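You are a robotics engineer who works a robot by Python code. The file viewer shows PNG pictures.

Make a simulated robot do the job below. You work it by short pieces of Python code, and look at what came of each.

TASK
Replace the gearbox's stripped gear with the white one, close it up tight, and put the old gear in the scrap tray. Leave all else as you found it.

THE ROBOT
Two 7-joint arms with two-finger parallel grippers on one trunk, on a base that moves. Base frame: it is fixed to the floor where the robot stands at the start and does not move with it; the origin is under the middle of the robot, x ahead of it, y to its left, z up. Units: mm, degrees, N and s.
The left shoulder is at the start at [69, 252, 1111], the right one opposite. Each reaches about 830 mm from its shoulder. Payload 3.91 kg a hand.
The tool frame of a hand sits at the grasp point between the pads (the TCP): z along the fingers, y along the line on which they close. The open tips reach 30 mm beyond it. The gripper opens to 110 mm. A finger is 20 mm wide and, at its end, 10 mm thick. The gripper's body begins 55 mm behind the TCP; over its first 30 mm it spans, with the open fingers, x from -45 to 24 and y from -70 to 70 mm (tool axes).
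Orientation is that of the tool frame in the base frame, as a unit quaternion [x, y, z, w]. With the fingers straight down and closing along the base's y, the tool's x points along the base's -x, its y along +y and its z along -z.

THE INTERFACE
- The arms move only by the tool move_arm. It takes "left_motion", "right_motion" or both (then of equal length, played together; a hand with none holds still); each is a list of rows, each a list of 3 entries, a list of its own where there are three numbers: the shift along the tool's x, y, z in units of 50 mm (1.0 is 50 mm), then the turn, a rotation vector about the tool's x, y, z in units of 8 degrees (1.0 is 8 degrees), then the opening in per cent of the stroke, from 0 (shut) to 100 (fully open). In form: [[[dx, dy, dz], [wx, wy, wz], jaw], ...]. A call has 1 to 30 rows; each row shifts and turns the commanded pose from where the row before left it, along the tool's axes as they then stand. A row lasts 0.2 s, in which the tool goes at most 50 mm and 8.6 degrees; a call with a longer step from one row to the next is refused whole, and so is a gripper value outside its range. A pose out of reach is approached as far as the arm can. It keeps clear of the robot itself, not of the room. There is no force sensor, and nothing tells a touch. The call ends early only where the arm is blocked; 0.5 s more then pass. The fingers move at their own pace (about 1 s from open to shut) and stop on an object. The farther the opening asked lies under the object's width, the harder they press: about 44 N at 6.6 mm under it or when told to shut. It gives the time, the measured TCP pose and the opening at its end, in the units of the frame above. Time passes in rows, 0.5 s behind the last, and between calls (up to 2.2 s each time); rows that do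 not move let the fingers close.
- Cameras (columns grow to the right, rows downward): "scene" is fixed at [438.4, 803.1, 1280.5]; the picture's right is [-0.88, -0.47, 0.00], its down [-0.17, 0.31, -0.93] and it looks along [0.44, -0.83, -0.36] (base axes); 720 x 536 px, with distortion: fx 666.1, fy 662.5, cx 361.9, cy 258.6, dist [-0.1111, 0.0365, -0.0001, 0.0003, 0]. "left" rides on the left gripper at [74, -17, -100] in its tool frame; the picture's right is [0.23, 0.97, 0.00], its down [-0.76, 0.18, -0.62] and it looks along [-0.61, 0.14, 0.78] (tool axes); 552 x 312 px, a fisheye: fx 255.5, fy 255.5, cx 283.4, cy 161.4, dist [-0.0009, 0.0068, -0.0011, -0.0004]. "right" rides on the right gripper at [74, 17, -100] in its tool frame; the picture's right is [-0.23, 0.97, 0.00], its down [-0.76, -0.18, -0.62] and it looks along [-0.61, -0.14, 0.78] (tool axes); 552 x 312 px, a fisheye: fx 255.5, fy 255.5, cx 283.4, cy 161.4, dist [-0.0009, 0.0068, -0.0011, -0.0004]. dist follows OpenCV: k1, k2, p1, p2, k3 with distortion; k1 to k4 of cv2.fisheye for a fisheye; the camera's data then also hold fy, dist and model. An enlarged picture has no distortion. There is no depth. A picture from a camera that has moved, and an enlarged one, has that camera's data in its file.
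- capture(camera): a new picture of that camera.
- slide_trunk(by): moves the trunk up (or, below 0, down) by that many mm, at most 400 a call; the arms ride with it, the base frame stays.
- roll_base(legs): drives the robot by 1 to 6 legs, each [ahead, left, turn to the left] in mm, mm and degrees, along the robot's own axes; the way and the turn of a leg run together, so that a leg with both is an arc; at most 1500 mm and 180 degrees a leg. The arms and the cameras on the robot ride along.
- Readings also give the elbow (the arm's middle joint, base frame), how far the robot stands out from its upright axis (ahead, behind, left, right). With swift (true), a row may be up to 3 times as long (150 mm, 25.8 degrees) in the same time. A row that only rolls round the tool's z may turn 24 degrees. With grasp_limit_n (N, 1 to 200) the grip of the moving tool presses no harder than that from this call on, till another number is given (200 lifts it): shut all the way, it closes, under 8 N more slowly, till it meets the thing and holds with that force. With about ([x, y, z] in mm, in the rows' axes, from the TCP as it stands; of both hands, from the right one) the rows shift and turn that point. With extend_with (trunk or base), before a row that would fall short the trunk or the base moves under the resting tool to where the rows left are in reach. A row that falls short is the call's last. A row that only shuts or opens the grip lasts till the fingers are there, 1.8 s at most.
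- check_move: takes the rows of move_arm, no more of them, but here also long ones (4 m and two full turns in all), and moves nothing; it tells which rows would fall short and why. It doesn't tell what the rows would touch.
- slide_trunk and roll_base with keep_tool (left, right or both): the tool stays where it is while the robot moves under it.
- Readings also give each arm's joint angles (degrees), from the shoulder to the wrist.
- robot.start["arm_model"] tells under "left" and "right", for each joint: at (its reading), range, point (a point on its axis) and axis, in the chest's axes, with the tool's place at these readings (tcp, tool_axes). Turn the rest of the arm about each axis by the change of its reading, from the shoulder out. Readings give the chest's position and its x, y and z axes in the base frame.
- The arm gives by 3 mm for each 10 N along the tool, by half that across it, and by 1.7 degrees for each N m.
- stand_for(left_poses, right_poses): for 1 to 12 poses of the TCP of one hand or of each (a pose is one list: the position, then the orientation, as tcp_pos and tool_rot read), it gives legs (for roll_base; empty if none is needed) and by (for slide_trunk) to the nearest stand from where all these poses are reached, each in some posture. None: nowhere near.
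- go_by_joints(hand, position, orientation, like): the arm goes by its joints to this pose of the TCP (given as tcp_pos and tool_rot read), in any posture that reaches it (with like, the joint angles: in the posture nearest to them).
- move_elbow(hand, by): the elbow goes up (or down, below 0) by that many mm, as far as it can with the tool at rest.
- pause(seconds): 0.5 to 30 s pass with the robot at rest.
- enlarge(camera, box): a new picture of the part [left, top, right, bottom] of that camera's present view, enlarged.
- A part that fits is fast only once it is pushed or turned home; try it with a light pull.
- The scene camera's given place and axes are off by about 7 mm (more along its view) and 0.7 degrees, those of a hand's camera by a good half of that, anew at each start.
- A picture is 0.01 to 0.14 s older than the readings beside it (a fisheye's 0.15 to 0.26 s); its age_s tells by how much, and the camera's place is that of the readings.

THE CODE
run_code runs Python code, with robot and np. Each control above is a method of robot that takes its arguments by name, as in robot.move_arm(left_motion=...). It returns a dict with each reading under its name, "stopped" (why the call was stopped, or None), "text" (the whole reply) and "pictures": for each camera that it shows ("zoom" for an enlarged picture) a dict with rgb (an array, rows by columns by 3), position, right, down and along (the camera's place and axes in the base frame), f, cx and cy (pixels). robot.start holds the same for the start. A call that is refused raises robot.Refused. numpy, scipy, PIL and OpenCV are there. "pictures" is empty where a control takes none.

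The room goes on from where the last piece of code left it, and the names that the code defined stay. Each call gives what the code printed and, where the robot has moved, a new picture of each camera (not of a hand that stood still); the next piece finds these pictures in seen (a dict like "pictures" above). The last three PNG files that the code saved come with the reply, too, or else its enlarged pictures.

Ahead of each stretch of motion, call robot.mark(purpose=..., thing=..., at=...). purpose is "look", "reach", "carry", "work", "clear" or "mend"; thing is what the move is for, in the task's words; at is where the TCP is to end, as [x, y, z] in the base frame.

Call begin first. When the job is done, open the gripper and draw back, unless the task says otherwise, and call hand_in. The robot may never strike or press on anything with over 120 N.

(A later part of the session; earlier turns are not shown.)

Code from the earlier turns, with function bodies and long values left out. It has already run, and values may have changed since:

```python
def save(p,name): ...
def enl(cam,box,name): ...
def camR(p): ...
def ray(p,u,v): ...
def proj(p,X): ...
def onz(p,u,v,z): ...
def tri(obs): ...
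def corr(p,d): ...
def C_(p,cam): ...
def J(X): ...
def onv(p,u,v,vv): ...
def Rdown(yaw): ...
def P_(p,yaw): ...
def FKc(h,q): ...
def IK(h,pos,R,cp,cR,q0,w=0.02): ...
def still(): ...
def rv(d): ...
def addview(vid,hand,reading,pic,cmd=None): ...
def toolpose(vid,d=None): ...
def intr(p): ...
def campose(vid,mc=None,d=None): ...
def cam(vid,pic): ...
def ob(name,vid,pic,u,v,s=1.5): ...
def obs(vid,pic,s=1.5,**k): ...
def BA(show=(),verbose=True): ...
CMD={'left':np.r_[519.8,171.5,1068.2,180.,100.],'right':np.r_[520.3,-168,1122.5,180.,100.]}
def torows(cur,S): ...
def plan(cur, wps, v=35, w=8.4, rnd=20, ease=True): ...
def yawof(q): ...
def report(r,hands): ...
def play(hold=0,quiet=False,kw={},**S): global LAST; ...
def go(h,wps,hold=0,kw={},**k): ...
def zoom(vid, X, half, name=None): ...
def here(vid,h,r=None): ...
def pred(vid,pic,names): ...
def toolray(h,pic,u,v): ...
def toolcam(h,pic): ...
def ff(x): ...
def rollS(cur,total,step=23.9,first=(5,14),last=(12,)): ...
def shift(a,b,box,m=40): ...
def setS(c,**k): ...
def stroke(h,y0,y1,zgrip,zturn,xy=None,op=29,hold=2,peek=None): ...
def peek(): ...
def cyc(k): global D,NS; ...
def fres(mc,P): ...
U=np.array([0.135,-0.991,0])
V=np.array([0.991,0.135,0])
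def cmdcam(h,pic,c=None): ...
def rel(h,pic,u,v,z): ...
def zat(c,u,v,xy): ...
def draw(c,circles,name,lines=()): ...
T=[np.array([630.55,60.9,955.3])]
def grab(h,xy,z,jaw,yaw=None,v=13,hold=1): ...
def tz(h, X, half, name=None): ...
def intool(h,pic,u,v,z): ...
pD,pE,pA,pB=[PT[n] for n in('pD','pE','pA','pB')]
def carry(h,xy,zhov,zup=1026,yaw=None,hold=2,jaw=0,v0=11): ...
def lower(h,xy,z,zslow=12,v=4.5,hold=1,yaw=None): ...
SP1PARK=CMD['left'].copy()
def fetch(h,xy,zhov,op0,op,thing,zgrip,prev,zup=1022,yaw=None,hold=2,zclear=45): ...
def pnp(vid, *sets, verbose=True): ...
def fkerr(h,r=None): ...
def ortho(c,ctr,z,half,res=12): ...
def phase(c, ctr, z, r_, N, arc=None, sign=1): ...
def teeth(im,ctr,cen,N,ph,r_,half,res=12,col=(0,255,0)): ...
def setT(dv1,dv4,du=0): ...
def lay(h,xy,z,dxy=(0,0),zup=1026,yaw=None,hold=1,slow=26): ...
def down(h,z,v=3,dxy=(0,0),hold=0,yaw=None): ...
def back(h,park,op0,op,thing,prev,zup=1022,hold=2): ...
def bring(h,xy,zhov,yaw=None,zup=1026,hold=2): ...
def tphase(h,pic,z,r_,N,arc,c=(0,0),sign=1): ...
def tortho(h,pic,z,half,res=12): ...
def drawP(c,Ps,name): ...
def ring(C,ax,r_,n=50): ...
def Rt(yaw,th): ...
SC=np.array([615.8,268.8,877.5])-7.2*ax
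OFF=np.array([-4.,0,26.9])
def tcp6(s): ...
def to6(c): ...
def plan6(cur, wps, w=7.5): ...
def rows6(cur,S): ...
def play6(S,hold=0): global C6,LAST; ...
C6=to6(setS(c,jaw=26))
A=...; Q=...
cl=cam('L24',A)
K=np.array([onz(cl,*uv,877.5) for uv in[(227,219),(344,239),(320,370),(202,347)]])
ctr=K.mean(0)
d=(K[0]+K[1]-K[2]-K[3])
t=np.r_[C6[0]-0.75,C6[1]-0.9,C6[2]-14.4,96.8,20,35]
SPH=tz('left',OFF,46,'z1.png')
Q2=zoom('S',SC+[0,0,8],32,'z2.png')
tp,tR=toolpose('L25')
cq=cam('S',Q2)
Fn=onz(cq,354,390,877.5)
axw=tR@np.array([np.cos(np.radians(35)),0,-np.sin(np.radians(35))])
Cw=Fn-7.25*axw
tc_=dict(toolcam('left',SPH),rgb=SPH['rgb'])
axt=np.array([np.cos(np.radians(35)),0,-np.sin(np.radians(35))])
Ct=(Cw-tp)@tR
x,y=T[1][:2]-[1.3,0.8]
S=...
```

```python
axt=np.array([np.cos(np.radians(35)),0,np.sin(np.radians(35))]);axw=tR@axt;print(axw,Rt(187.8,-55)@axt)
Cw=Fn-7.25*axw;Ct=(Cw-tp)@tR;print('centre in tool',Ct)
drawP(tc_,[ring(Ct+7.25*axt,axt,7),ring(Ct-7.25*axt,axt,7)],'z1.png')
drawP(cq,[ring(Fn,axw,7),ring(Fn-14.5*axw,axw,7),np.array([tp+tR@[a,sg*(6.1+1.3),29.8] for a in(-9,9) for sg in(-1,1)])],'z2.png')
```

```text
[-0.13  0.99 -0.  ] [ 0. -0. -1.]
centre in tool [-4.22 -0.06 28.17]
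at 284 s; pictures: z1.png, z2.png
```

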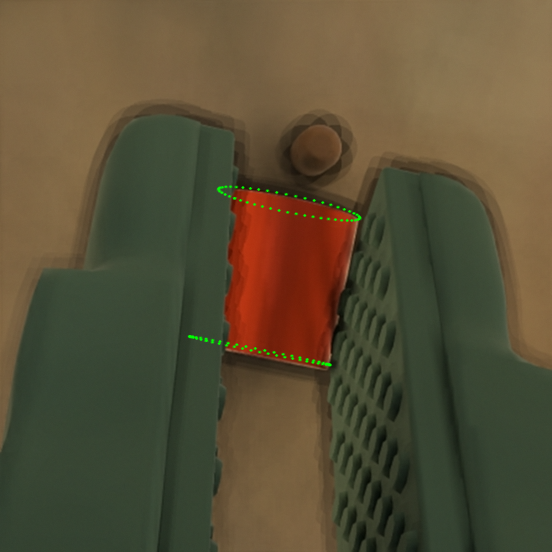

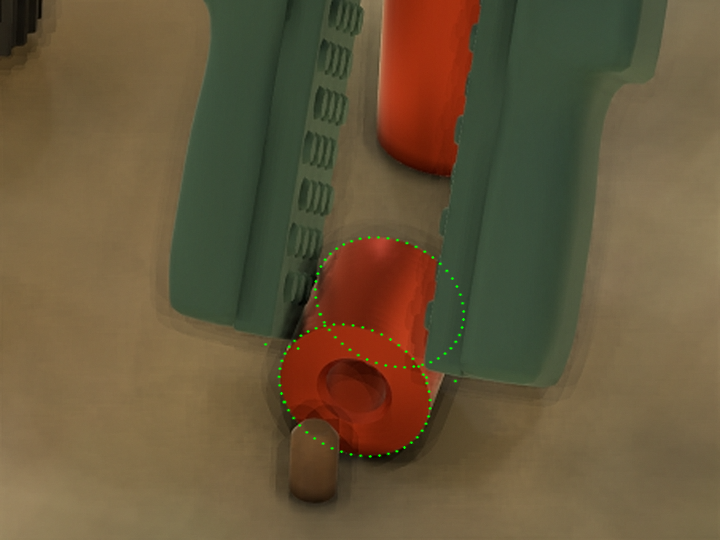

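```python
p,R=tcp6(C6);OFF=np.array([-4.3,0,28.4]);C6[:3]=p+R@OFF
x,y=T[1][:2]-[1.0,0.8]
robot.mark(purpose='mend',thing='second red spacer, turned upright onto the second shaft',at=[float(v) for v in tcp6(np.r_[x,y,945,187.8,0,-55])[0]])
play6(plan6(C6,[[C6[0],C6[1],C6[2]+12,96.8,0,35,5,0]]))
B=tz('left',[-4,0,26.9],46,'z1.png');print(shift(SPH,B,(235,175,345,235)),shift(SPH,B,(232,330,330,385)))
Q3=zoom('S',SC+[0,0,8],32,'z2.png')
```

```text
t 285.6 C6 [615.77 260.15 887.7   96.8    0.    35.  ] err [0.02 1.32 1.97] rot [-0.22  0.13  0.3 ] w 12.2 q [136.6, 28.6, -119.6, 100.6, 92.5, -100.5, -16.1]
(array([-3.19,  6.91], dtype=float32), 0.53) (array([-0.52,  7.59], dtype=float32), 0.47)
at 286 s; pictures: scene, left, z1.png, z2.png
```

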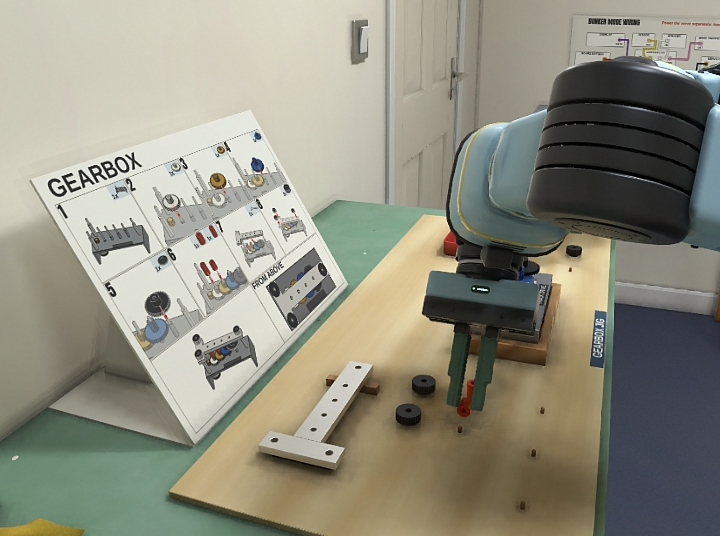

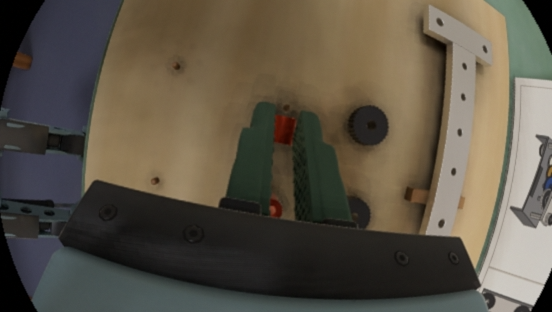

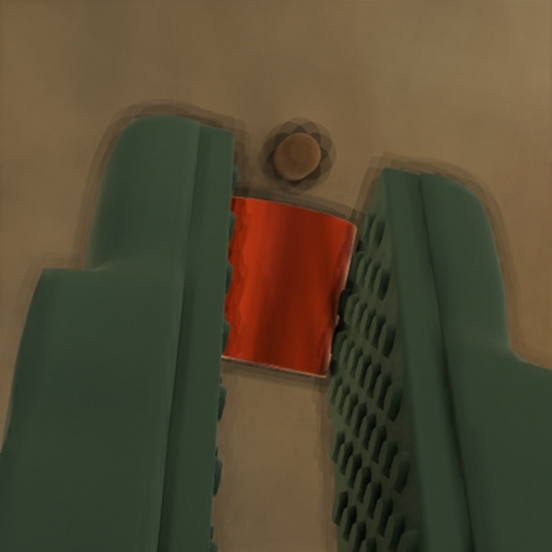

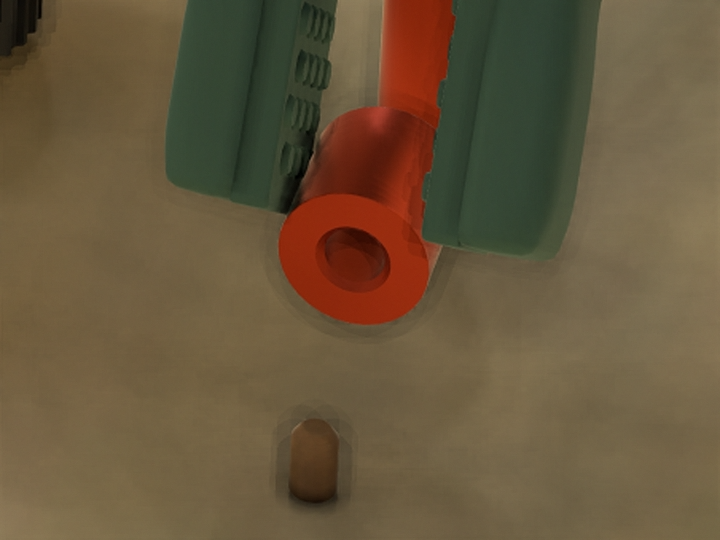

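```python
r=robot.pause(seconds=1.5);LAST=r
B2=tz('left',[-4,0,26.9],46,'z1.png');print(shift(B,B2,(235,180,345,240)),shift(B,B2,(232,335,330,390)),r['left_grip_width'])
Q4=zoom('S',SC+[0,0,8],32,'z2.png');print('spacer',shift(Q3,Q4,(285,195,420,320)),'finger',shift(Q3,Q4,(440,170,590,270)))
```

```text
(array([-2.75,  9.09], dtype=float32), 0.8) (array([-1.38, 10.24], dtype=float32), 0.93) 12.2
spacer (array([2.98, 1.14], dtype=float32), 0.98) finger (array([0.36, 6.88], dtype=float32), 0.99)
at 287 s; pictures: scene, z1.png, z2.png
```

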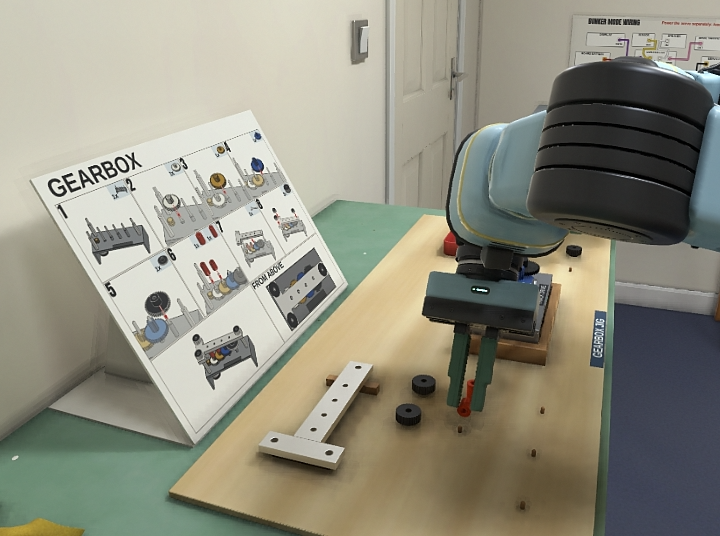

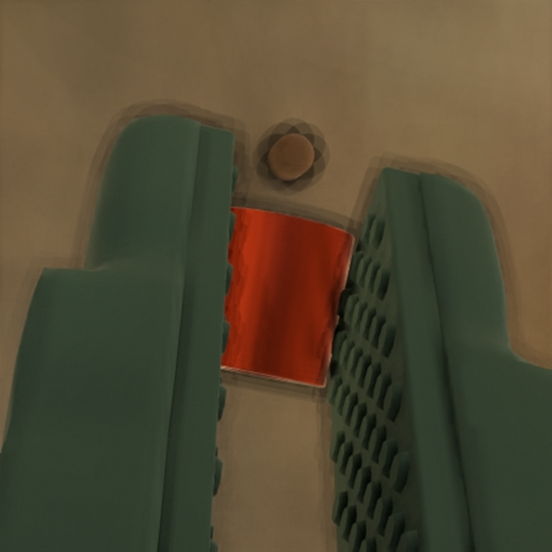

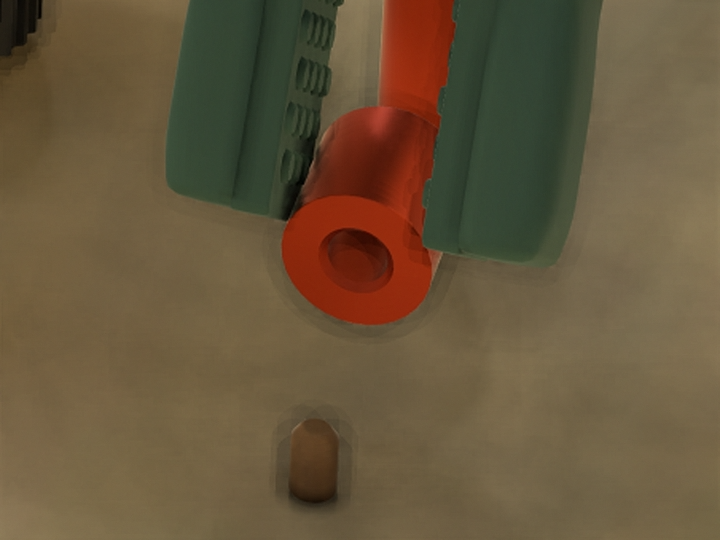

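```python
r=robot.move_arm(left_motion=[[[0,0,0],[0,0,0],0]]*1,grasp_limit_n=8);LAST=r;print(r['t'],r['left_grip_width'])
B3=tz('left',[-4,0,26.9],46);print(shift(B2,B3,(235,190,345,250)),shift(B2,B3,(232,345,325,400)))
r=robot.pause(seconds=1.0);LAST=r
B4=tz('left',[-4,0,26.9],46,'z1.png');print(shift(B3,B4,(235,195,345,255)),shift(B3,B4,(232,350,325,405)),r['t'],r['left_grip_width'])
Q5=zoom('S',SC+[0,0,8],32,'z2.png');print('spacer',shift(Q4,Q5,(285,195,420,320)),'finger',shift(Q4,Q5,(440,170,590,270)))
```

```text
287.5 13.0
(array([-1.11,  2.97], dtype=float32), 0.99) (array([-0.84,  3.2 ], dtype=float32), 0.98)
(array([-3.07, -0.75], dtype=float32), 0.99) (array([ 0.04, -0.01], dtype=float32), 0.98) 288.5 13.2
spacer (array([ 0.21, -1.68], dtype=float32), 0.98) finger (array([3.66, 0.53], dtype=float32), 0.99)
at 289 s; pictures: scene, z1.png, z2.png
```

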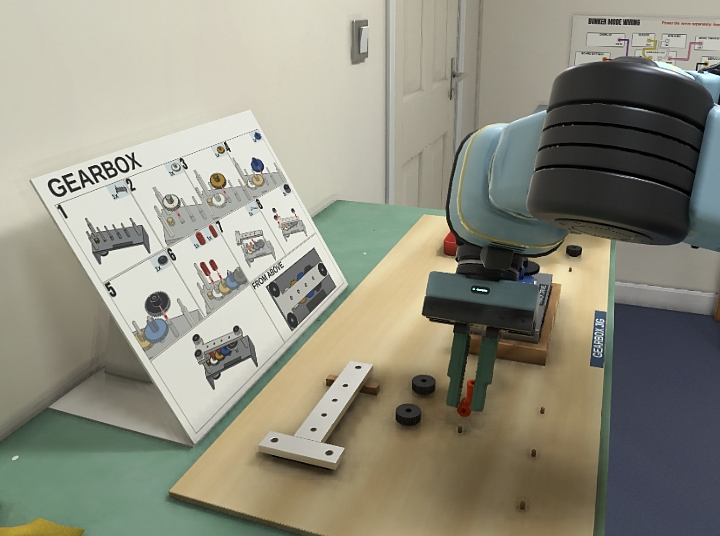

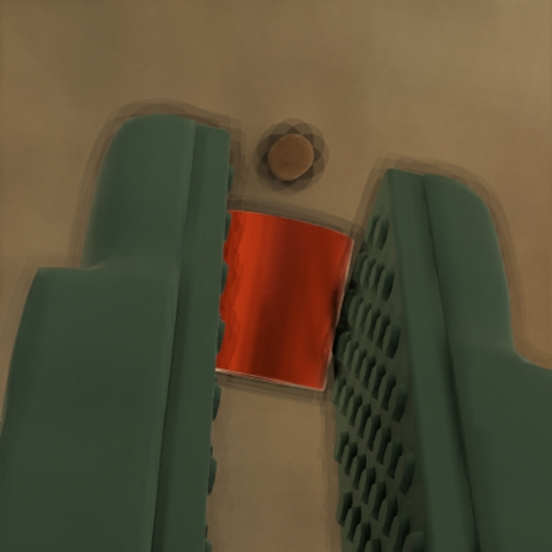

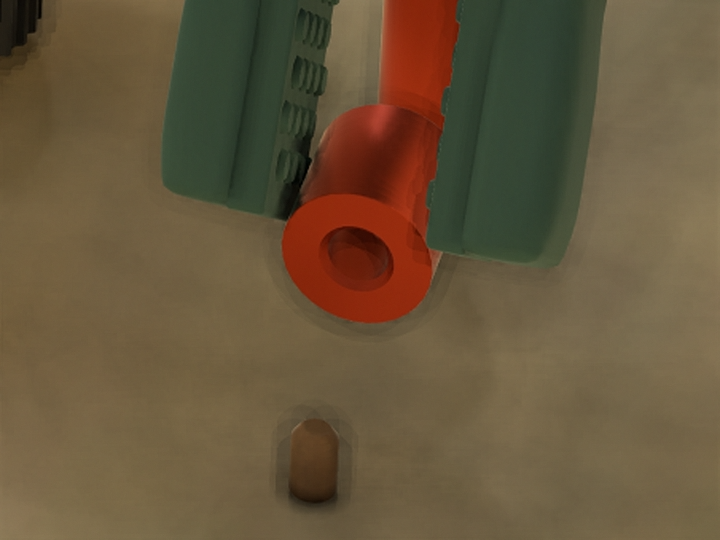

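```python
here('L26','left');e=pnp('L26',(B4,dict(pE=(291.5,157))))
tp,tR=toolpose('L26');cq=cam('S',Q5);cl=cam('L26',B4)
Fn,res=tri([(cq,357,258),(cl,284,222)]);print(Fn,res)
# near-face centre on the scene ray, at the place along the axis that the hand camera gives
axw=tR@axt
best=None
for dz in np.arange(-3,3,0.1):
    X=onz(cq,357,258,889+dz);Ct=(X-7.25*axw-tp)@tR
    q=proj(cl,X-14.5*axw+np.array([0,0,7.0]));
    err=abs(q[1]-(372+ (q[0]-218)*(389-372)/(325-218)))
    if best is None or err<best[0]: best=(err,X,Ct)
print(best);X,Ct=best[1:]
drawP(cl,[ring(X,axw,7),ring(X-14.5*axw,axw,7)],'z1.png')
drawP(cq,[ring(X,axw,7),ring(X-14.5*axw,axw,7),np.array([tp+tR@[a,sg*(6.6+1.3),29.8] for a in(-9,9) for sg in(-1,1)])],'z2.png')
```

```text
L26 tool [617.6  248.43 914.79] minus cmd [0.32 0.96 1.37] sd [0.18 0.19 0.59] res [ 0.22 -0.47]
[615.13 266.2  890.01] [0.08, 0.08]
(np.float64(0.061823564605276715), array([615.44, 265.49, 889.5 ]), array([-6.23,  0.04, 26.43]))
at 289 s; pictures: z1.png, z2.png
```

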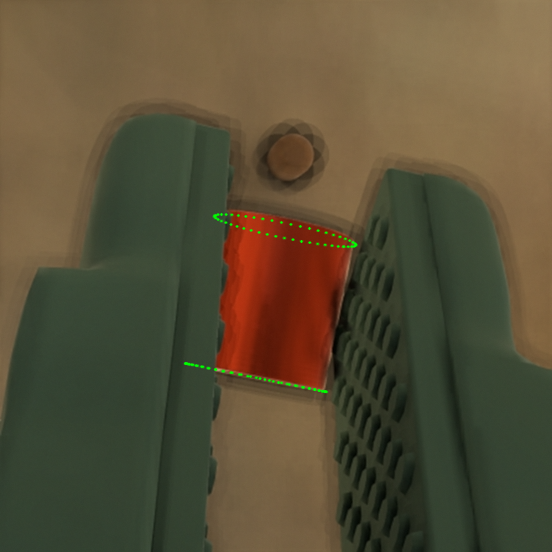

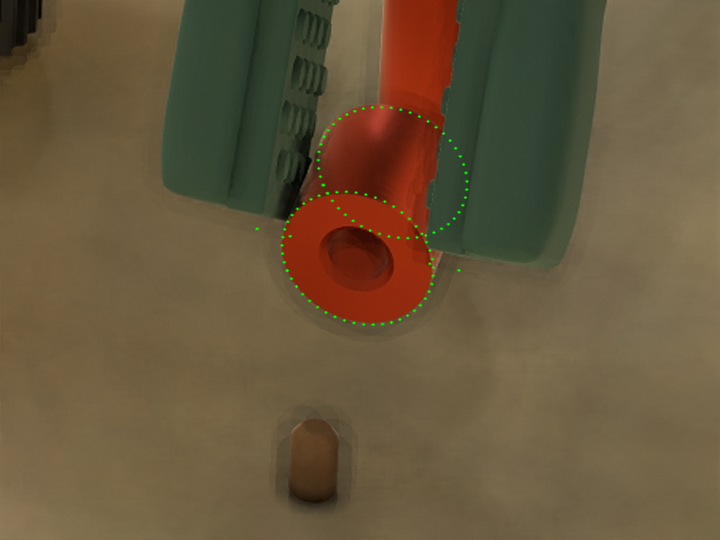

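```python
p,R=tcp6(C6);OFF=np.array([-6.2,0,27.2]);C6[:3]=p+R@OFF
x,y=T[1][:2]-[1.2,0.8]
S=plan6(C6,[[C6[0],C6[1],915,96.8,0,35,14,12],[C6[0]-5,C6[1]-20,1005,125,0,0,30,40],[x,y,1005,187.8,0,-55,30,12],[x,y,972,187.8,0,-55,10,2],[x,y,965,187.8,0,-55,4,0]],w=7)
print(len(S));play6(S,hold=2)
here('L27','left')
A=tz('left',OFF+[3,0,3],60,'z1.png');pred('L27',A,['t1e','t2e','t3e','s1e','s2e'])
B5=tz('left',[-4,0,26.9],46,'z3.png');print(shift(B4,B5,(235,215,345,255)),shift(B4,B5,(232,350,325,400)))
Q=zoom('S',T[1]+[0,0,5],30,'z2.png');pred('S',Q,['t1e','t2e','t3e'])
```

```text
26
t 294.2 C6 [632.62  33.31 965.   187.8    0.   -55.  ] err [ 1.28  0.9  -0.32] rot [-0.25  0.21  0.09] w 13.2 q [139.7, 10.3, -112.5, 123.3, 50.1, -93.0, 125.6]
{'t1e': (475.5, 285.9), 't2e': (285.6, 243.2), 't3e': (72.3, 194.6), 's1e': (569.0, 408.4), 's2e': (765.8, 432.1)}
(array([-2.21,  4.28], dtype=float32), 0.9) (array([-1.14,  1.83], dtype=float32), 0.76)
{'t1e': (316.2, 406.3), 't2e': (351.8, 314.6), 't3e': (387.9, 223.1)}
at 294 s; pictures: scene, left, z1.png, z3.png, z2.png
```

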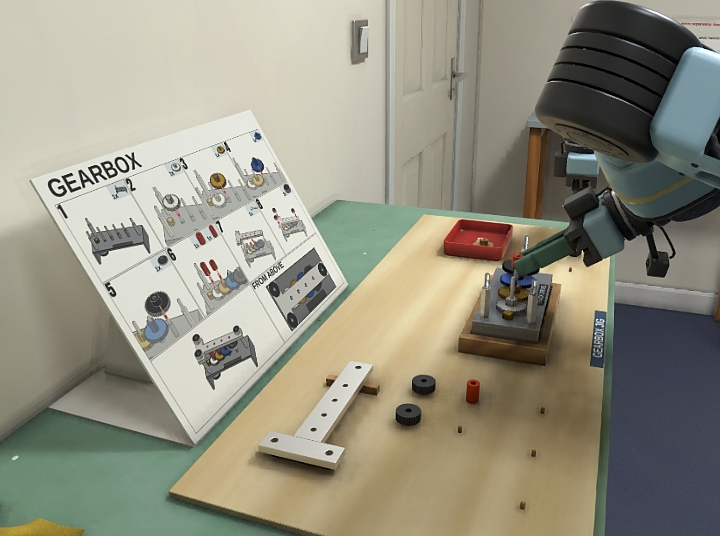

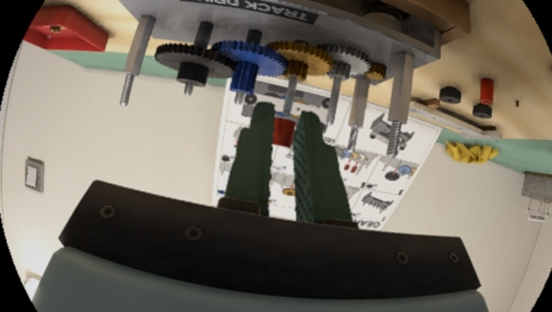

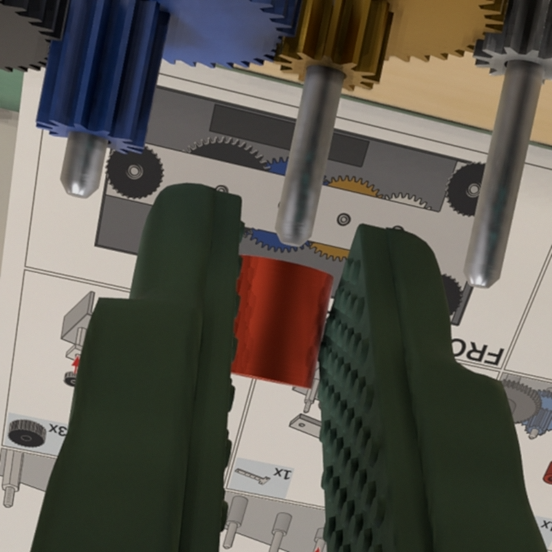

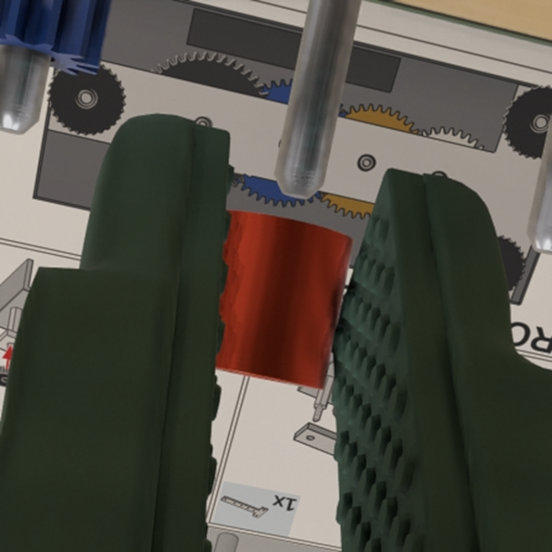

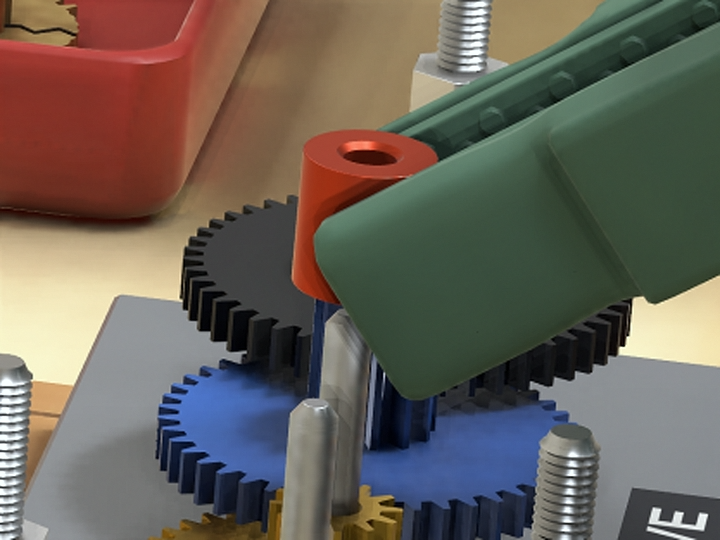

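```python
e=pnp('L27',(A,dict(t1=(482,284),t2=(292,242),t3=(78,193))))
cq=cam('S',Q);cl=cam('L27',B5)
sh=np.array([313,402.5])-proj(cq,T[0]);print('scene shift',sh)
X,res=tri([(cq,370-sh[0],153-sh[1]),(cl,251,377)]);print('top centre - shaft tip',X-T[1],res,'u,v',(X-T[1])@U,(X-T[1])@V)
Xb=X-[0,0,14.5]
cq2=dict(cq);cq2['cx']+=sh[0];cq2['cy']+=sh[1]
drawP(cq2,[ring(X,[0,0,1],7),ring(Xb,[0,0,1],7),ring(T[1],[0,0,1],1.3,12),ring(T[1]-[0,0,2],[0,0,1],2.5,20)],'z1.png')
drawP(cl,[ring(X,[0,0,1],7),ring(Xb,[0,0,1],7),ring(T[1],[0,0,1],1.3,12),ring(T[1]-[0,0,2],[0,0,1],2.5,20)],'z2.png')
```

```text
L27 tool [608.66  30.09 976.25] minus cmd [1.64 0.29 0.73] sd [0.45 0.16 0.13] res [-1.09  0.32  0.45 -0.33  0.09  0.16]
scene shift [-2.93 -3.86]
top centre - shaft tip [-0.64 -0.98 18.2 ] [0.29, 0.29] u,v 0.8837648294061007 -0.7705303482237186
at 294 s; pictures: z1.png, z2.png
```

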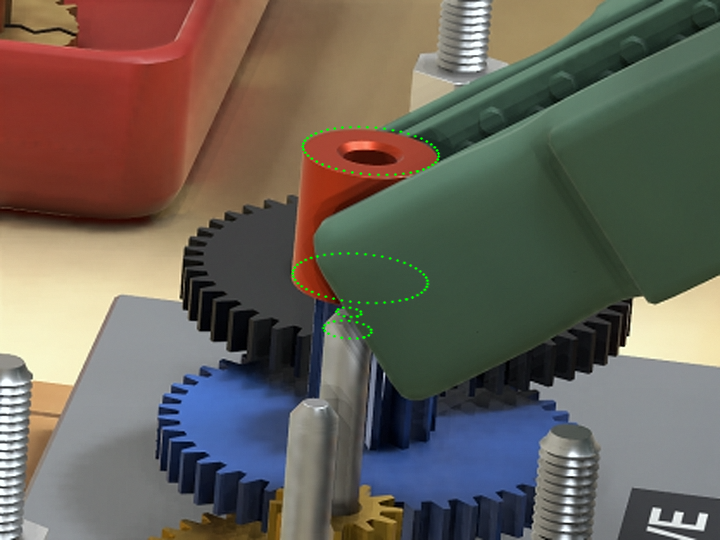

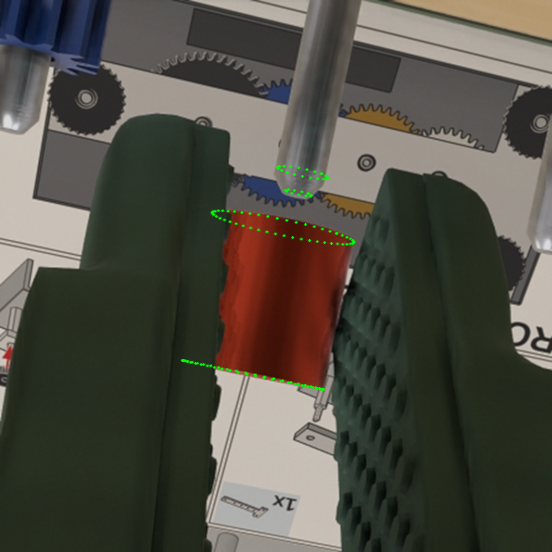

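```python
t=C6.copy();t[:3]+=[0.6,1.1,-2.2]
play6([(C6+t)/2,t],hold=2)
B6=tz('left',[-4,0,26.9],46,'z1.png');s=shift(B5,B6,(272,130,335,202));print('shaft in hand view',s)
Q6=zoom('S',T[1]+[0,0,5],30,'z2.png');s2_=shift(Q,Q6,(300,125,400,185));print('spacer in scene',s2_)
print('expected hand',proj(cl,T[1]-[0.6,1.1,-2.2])-proj(cl,T[1]),'expected scene',proj(cq,X+[0.6,1.1,-2.2])-proj(cq,X))
```

```text
t 295.1 C6 [633.22  34.41 962.8  187.8    0.   -55.  ] err [1.08 1.8  1.98] rot [-0.25  0.21  0.09] w 13.2 q [139.5, 10.6, -112.7, 123.3, 49.7, -92.8, 125.5]
shaft in hand view (array([-17.53,   2.2 ], dtype=float32), 0.83)
spacer in scene (array([-19.16,  18.44], dtype=float32), 0.97)
expected hand [-13.55  19.38] expected scene [-10.12  21.86]
at 295 s; pictures: scene, z1.png, z2.png
```

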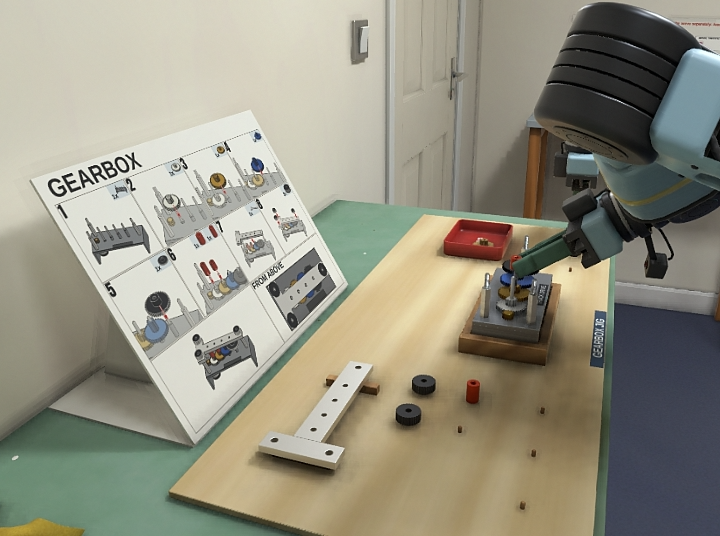

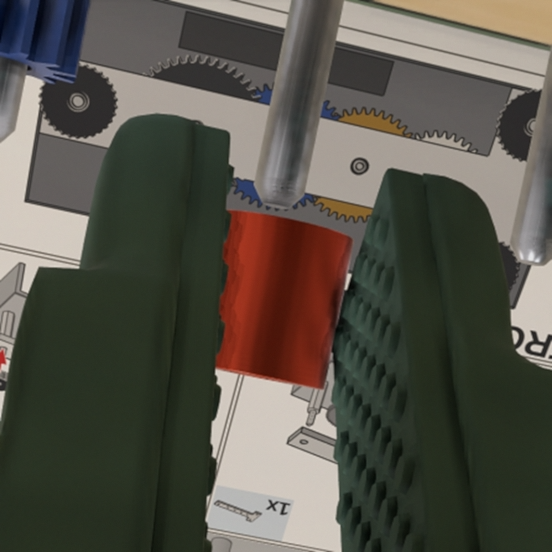

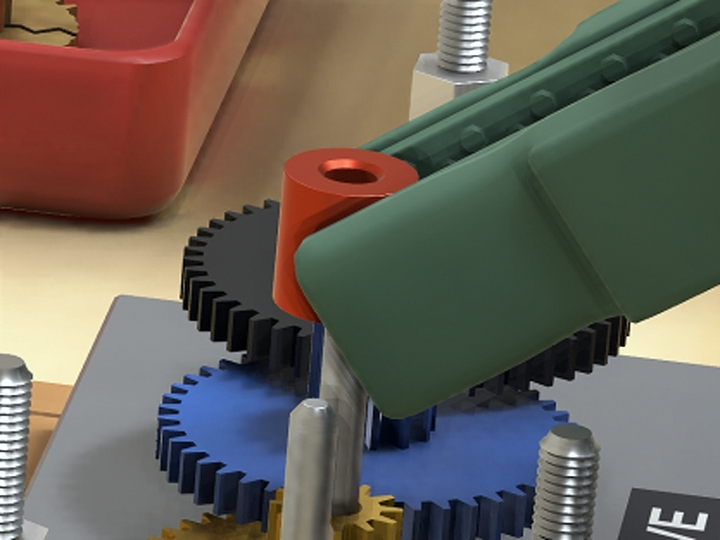

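```python
d=0.65*U-0.55*V
t1=C6.copy();t1[:3]+=d+[0,0,-1.0];t2=t1.copy();t2[2]-=2.5;t3=t2.copy();t3[2]-=3
play6([t1,t2,t3],hold=1)
B7=tz('left',[-4,0,26.9],46,'z1.png');print('spacer in hand',shift(B6,B7,(232,340,325,395)))
Q7=zoom('S',T[1]+[0,0,5],30,'z2.png');print('spacer in scene',shift(Q6,Q7,(282,143,382,203),80),'expected',proj(cq,X+d+[0,0,-6.5])-proj(cq,X))
```

```text
t 296.1 C6 [632.76  33.69 956.3  187.8    0.   -55.  ] err [-0.17  1.22  0.88] rot [-0.29  0.21 -0.06] w 13.2 q [138.7, 10.2, -113.2, 123.2, 48.9, -92.9, 126.0]
spacer in hand (array([0.65, 0.22], dtype=float32), 0.97)
spacer in scene (array([ 5.24, 51.63], dtype=float32), 0.84) expected [ 1.4  55.72]
at 296 s; pictures: scene, left, z1.png, z2.png
```

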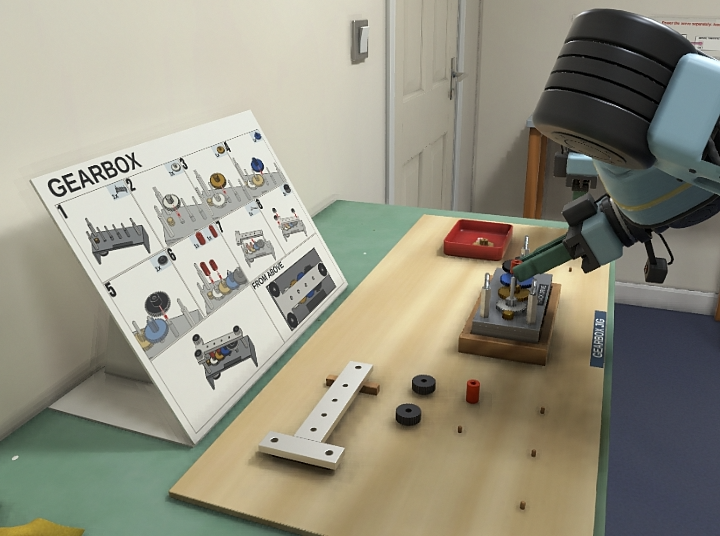

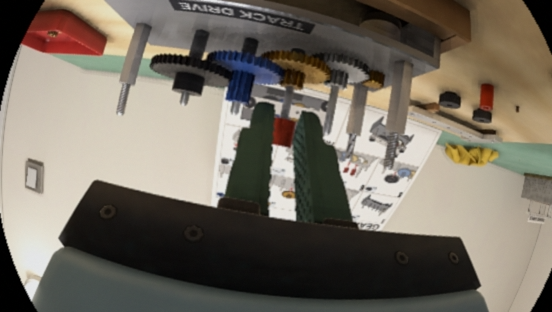

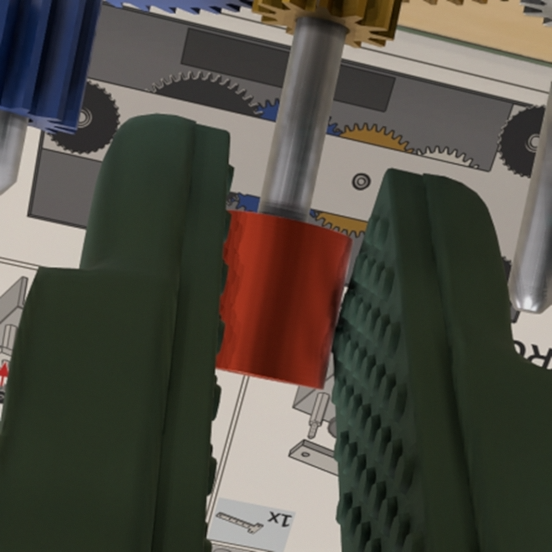

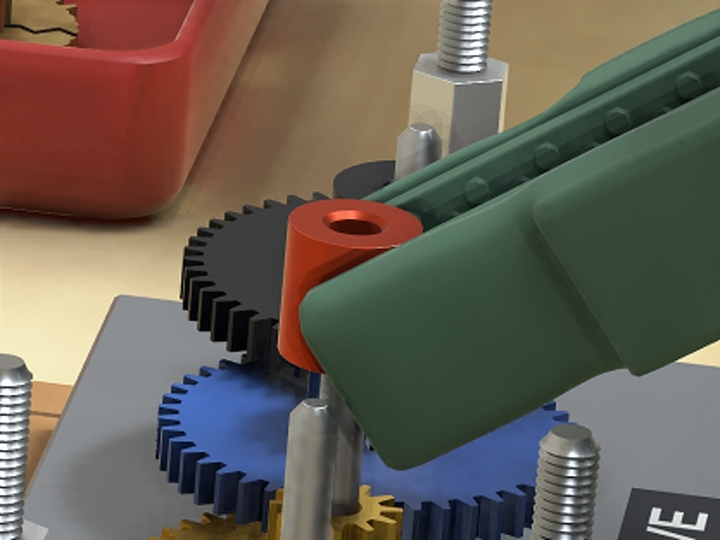

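```python
t=C6.copy();t[2]-=8.5
play6(plan6(C6,[list(t)+[3.5,0]]))
print('z err',LAST['left_tcp_pos'][2]-tcp6(C6)[0][2])
Q8=zoom('S',T[1]+[0,0,5],30);s=shift(Q7,Q8,(286,195,386,255),100);print(s)
if s[0][1]>60:
    t=C6.copy();t[4]=16.5;play6([t],hold=1)
B8=tz('left',[-4,0,26.9],60,'z1.png');Q9=zoom('S',T[1]+[0,0,-8],35,'z2.png')
```

```text
t 297.2 C6 [632.76  33.69 947.8  187.8    0.   -55.  ] err [0.93 1.42 1.68] rot [-0.25  0.21  0.09] w 13.2 q [137.7, 9.9, -113.9, 122.9, 47.8, -93.0, 126.5]
z err 1.6774636058432861
(array([-6.45, 70.85], dtype=float32), 0.92)
t 298.0 C6 [632.76  33.69 947.8  187.8   16.5  -55.  ] err [1.33 2.42 0.78] rot [-0.34  0.05  0.3 ] w 18.1 q [137.5, 9.7, -113.9, 122.7, 47.9, -93.4, 126.8]
at 298 s; pictures: scene, left, z1.png, z2.png
```

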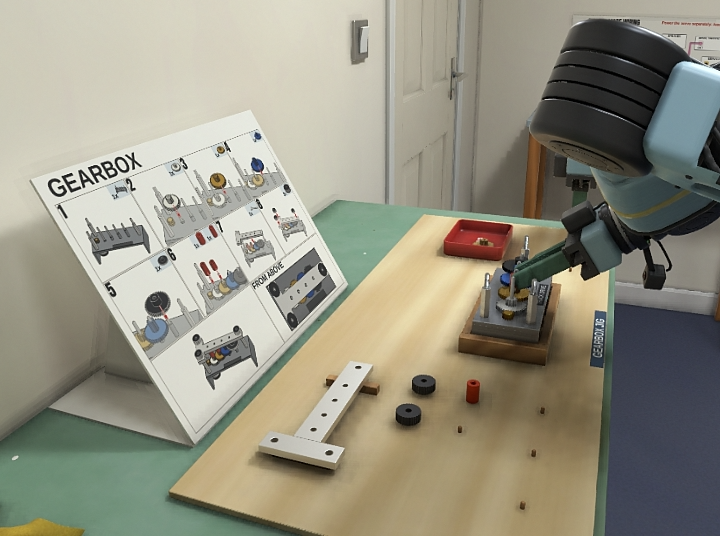

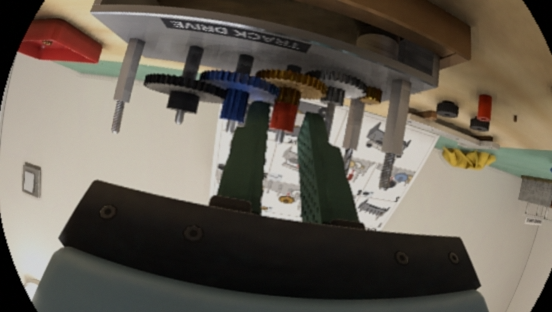

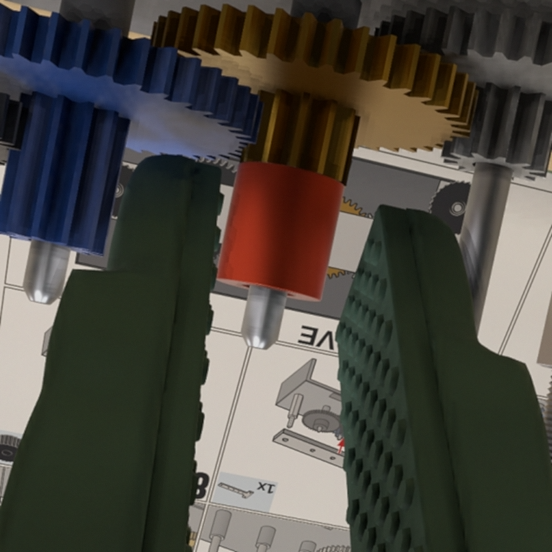

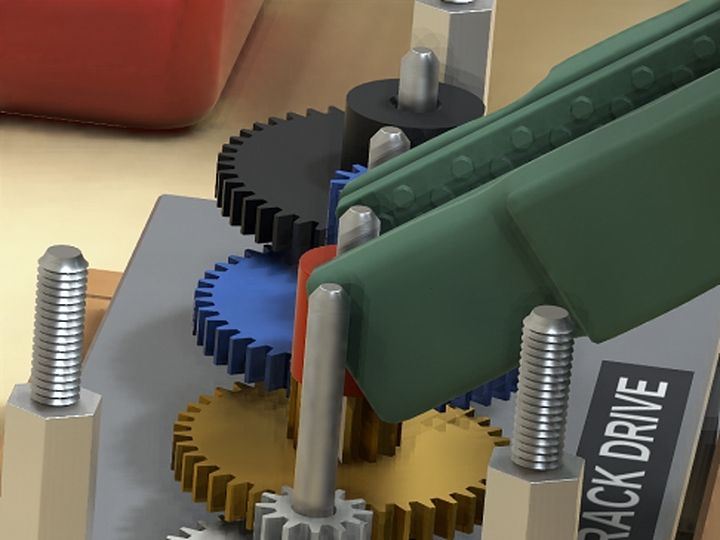

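```python
robot.mark(purpose='clear',thing='second red spacer on its shaft',at=[float(v) for v in tcp6(C6)[0]+[0,0,55]])
pk=SP1PARK.copy();pk[4]=22;g=to6(pk)
S=plan6(C6,[[C6[0],C6[1],1005,187.8,16.5,-55,12,14],[g[0],g[1],985,97.8,22,0,35,30],[g[0],g[1],g[2]+12,97.8,22,0,24,4],[g[0],g[1],g[2],97.8,22,0,6,0]])
k=next(i for i,s in enumerate(S) if s[2]>990);print(len(S),k)
play6(S[:k+1]) if False else None
robot.mark(purpose='reach',thing='first red spacer',at=[float(v) for v in pk[:3]])
play6(S,hold=2)
A=tz('left',[0,0,35],46,'z1.png');print(proj(toolcam('left',A),[0,0,16.2]),CMD['left'],fkerr('left'))
Q=zoom('S',pD+[0,0,15],40,'z2.png')
```

```text
24 4
t 303.3 C6 [624.74 208.06 880.8   97.8   22.     0.  ] err [ 0.3  1.2 -0.7] rot [0.   0.   0.31] w 23.0 q [136.3, 42.3, -114.4, 105.8, 99.1, -74.7, -22.3]
[272.85 387.51] [623.9 214.2 908.   97.8  22. ] [0.4 0.3]
at 303 s; pictures: scene, left, z1.png, z2.png
```

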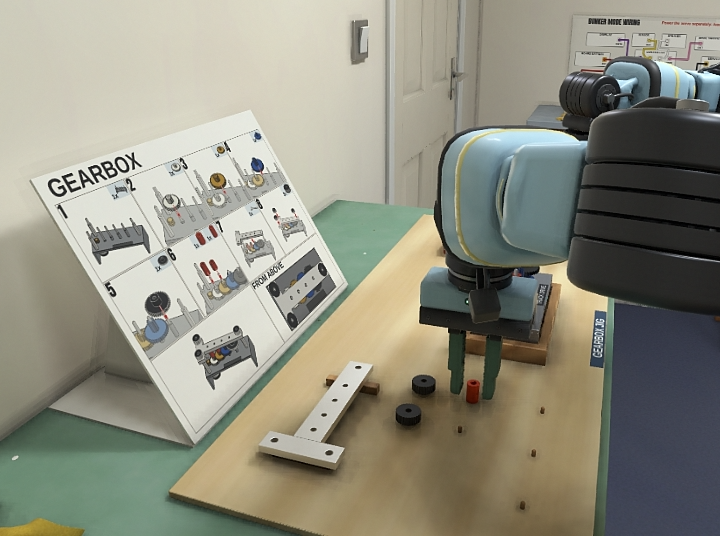

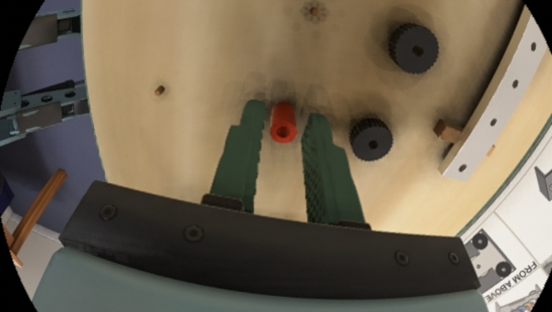

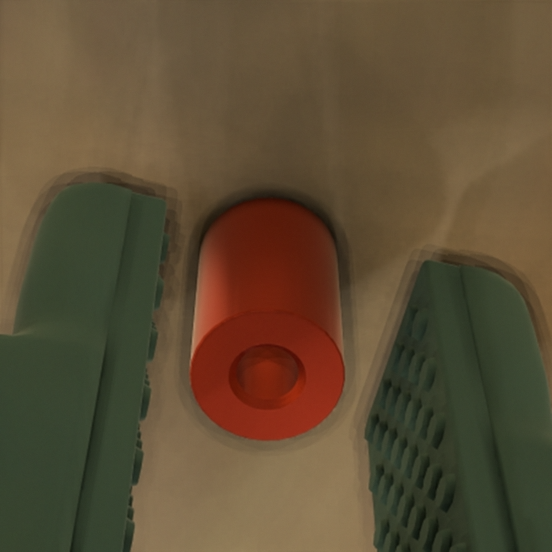

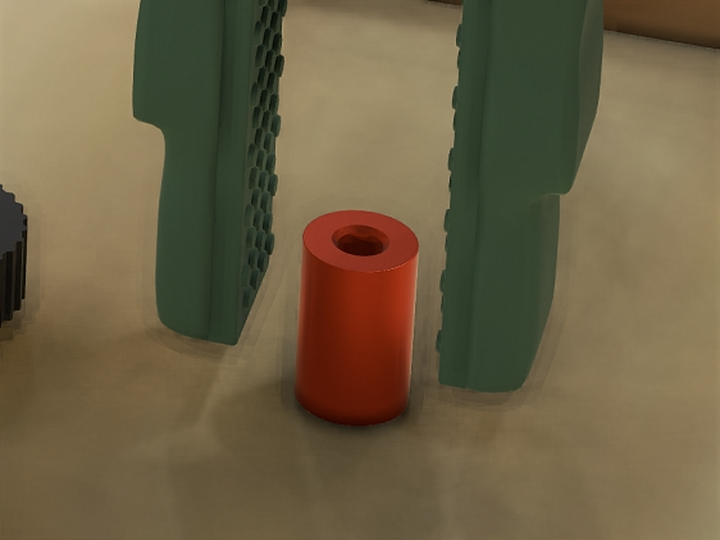

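```python
c=CMD['left'].copy();t=setS(c,x=c[0]-0.5,y=c[1]+0.6,jaw=18)
play(left=[t,setS(t,jaw=0)],kw=dict(grasp_limit_n=25))
A1=tz('left',[0,0,35],46)
robot.mark(purpose='carry',thing='first red spacer, onto the first shaft',at=[float(T[0][0]),float(T[0][1]),964])
bring('left',T[0][:2]-[1.2,1.6],996)
here('L28','left')
A=tz('left',[0,0,58],84,'z1.png');pred('L28',A,['t1e','t2e','t3e','s1e','s2e']);print(fkerr('left'))
B=tz('left',[0,0,35],46,'z3.png');print('in hand',shift(A1,B,(228,340,320,440)))
Q=zoom('S',T[0]+[0,0,8],35,'z2.png');pred('S',Q,['t1e','t2e','s1e','s2e'])
```

```text
left t 304.6 cmd [623.4 214.8 908.   97.8   0. ] err [1.9 0.3 0.5] rot [ 0.09 -0.08  0.23] w 13.0 q [136.3, 42.5, -114.3, 105.8, 99.1, -74.8, -22.5] 
left t 307.9 cmd [628.98  58.25 996.    97.8    0.  ] err [3.22 0.45 2.2 ] rot [0.   0.   0.39] w 13.0 q [140.5, 19.1, -106.0, 92.5, 110.4, -81.1, -13.0] 
{'t1e': (267.5, 329.4), 't2e': (240.7, 428.8), 't3e': (217.3, 515.4), 's1e': (457.6, 257.2), 's2e': (144.6, 177.4)}
[1.8  0.83]
in hand (array([-0.08, -0.19], dtype=float32), 0.91)
{'t1e': (352.6, 330.6), 't2e': (383.2, 251.8), 's1e': (82.2, 292.2), 's2e': (572.4, 353.0)}
at 308 s; pictures: scene, left, z1.png, z3.png, z2.png
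```

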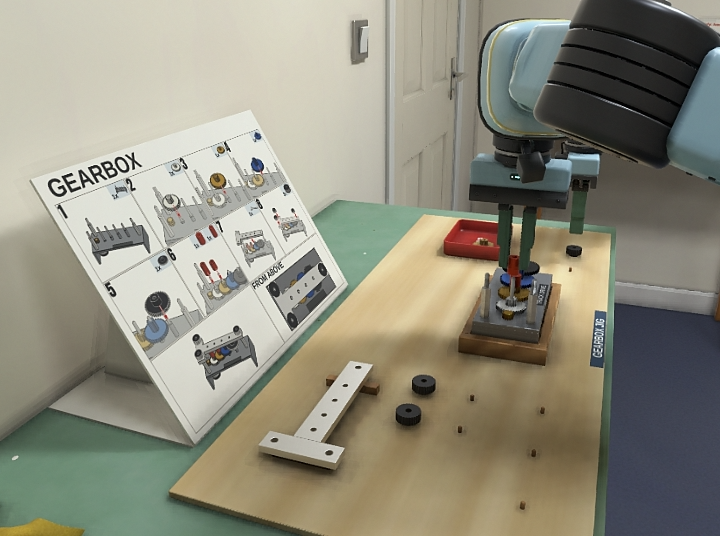

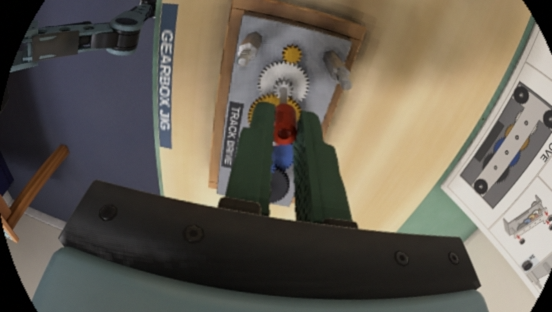

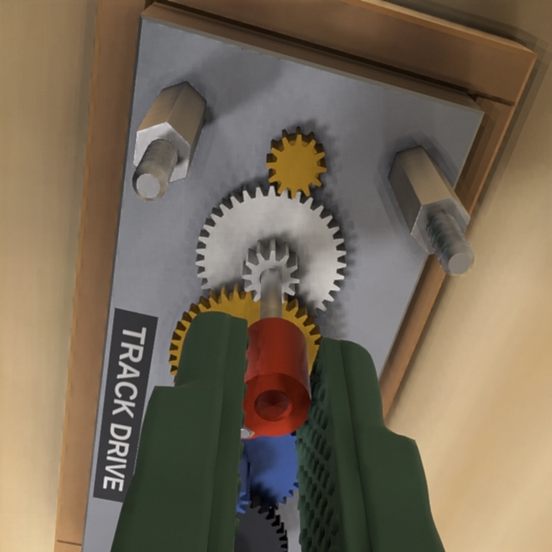

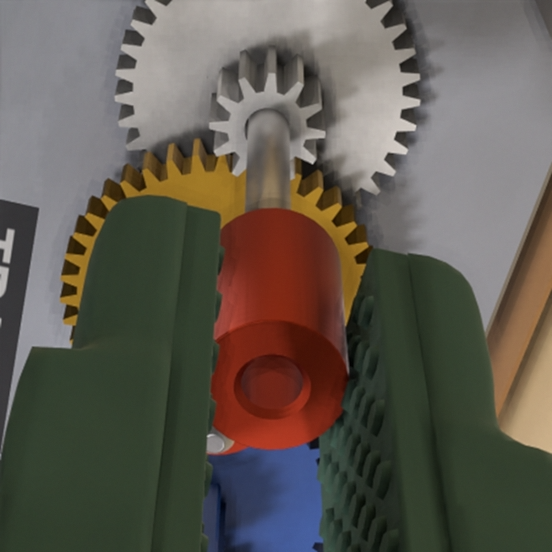

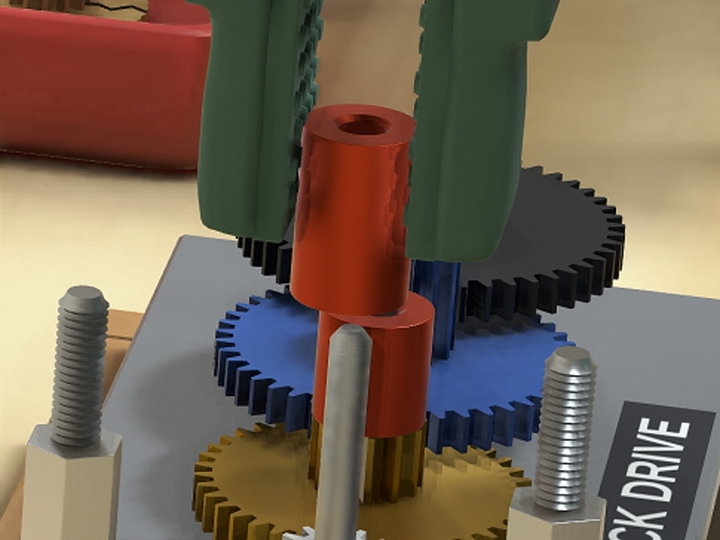

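```python
e=pnp('L28',(A,dict(s1=(461,262.5),s2=(147.5,186),mp=(296,165))),(B,dict(t2=(215,441,3))))
tp,tR=toolpose('L28');cq=cam('S',Q);cl=cam('L28',B)
sh=np.array([350,327.5])-proj(cq,T[0]);print('scene shift',sh)
X,res=tri([(cq,364-sh[0],124-sh[1]),(cl,272,386)]);print('top centre - tip',X-T[0],res,'in tool',(X-tp)@tR)
print('by tool',tp+tR@intool('left',B,272,386,16.0)-T[0])
print('pinion',onz(cl,267,123,925.9)-T[0])
```

```text
L28 tool [631.2   59.44 997.48] minus cmd [2.22 1.19 1.48] sd [0.17 0.2  0.43] res [-1.58  0.95  0.04 -1.37  3.25 -1.15 -1.92  0.33]
scene shift [-2.33 -3.12]
top centre - tip [ 0.7  -0.49 26.07] [0.26, 0.26] in tool [-0.02 -0.34 16.46]
by tool [ 0.85 -0.18 26.53]
pinion [ -0.22   0.74 -29.05]
at 308 s; pictures: none, as the robot has not moved
```

```python
c=CMD['left'].copy();t=setS(c,x=c[0]-0.7,y=c[1]+0.5,z=c[2]-2)
play(left=[t,setS(t,z=c[2]-4.5),setS(t,z=c[2]-7),setS(t,z=c[2]-9.5)],hold=1)
Q2=zoom('S',T[0]+[0,0,8],35,'z2.png');print(shift(Q,Q2,(300,100,420,160),90),proj(cq,X+[-0.7,0.5,-9.5])-proj(cq,X))
B2=tz('left',[0,0,35],46,'z3.png');print('in hand',shift(B,B2,(228,340,320,440)))
```

```text
left t 309.0 cmd [628.28  58.75 986.5   97.8    0.  ] err [2.72 0.95 1.9 ] rot [0.15 0.17 0.39] w 13.0 q [139.7, 19.1, -106.4, 92.9, 109.5, -80.4, -12.5] 
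(array([ 0.5 , 75.82], dtype=float32), 0.69) [-1.42 76.36]
in hand (array([0.01, 0.05], dtype=float32), 0.96)
at 309 s; pictures: scene, left, z2.png, z3.png
```

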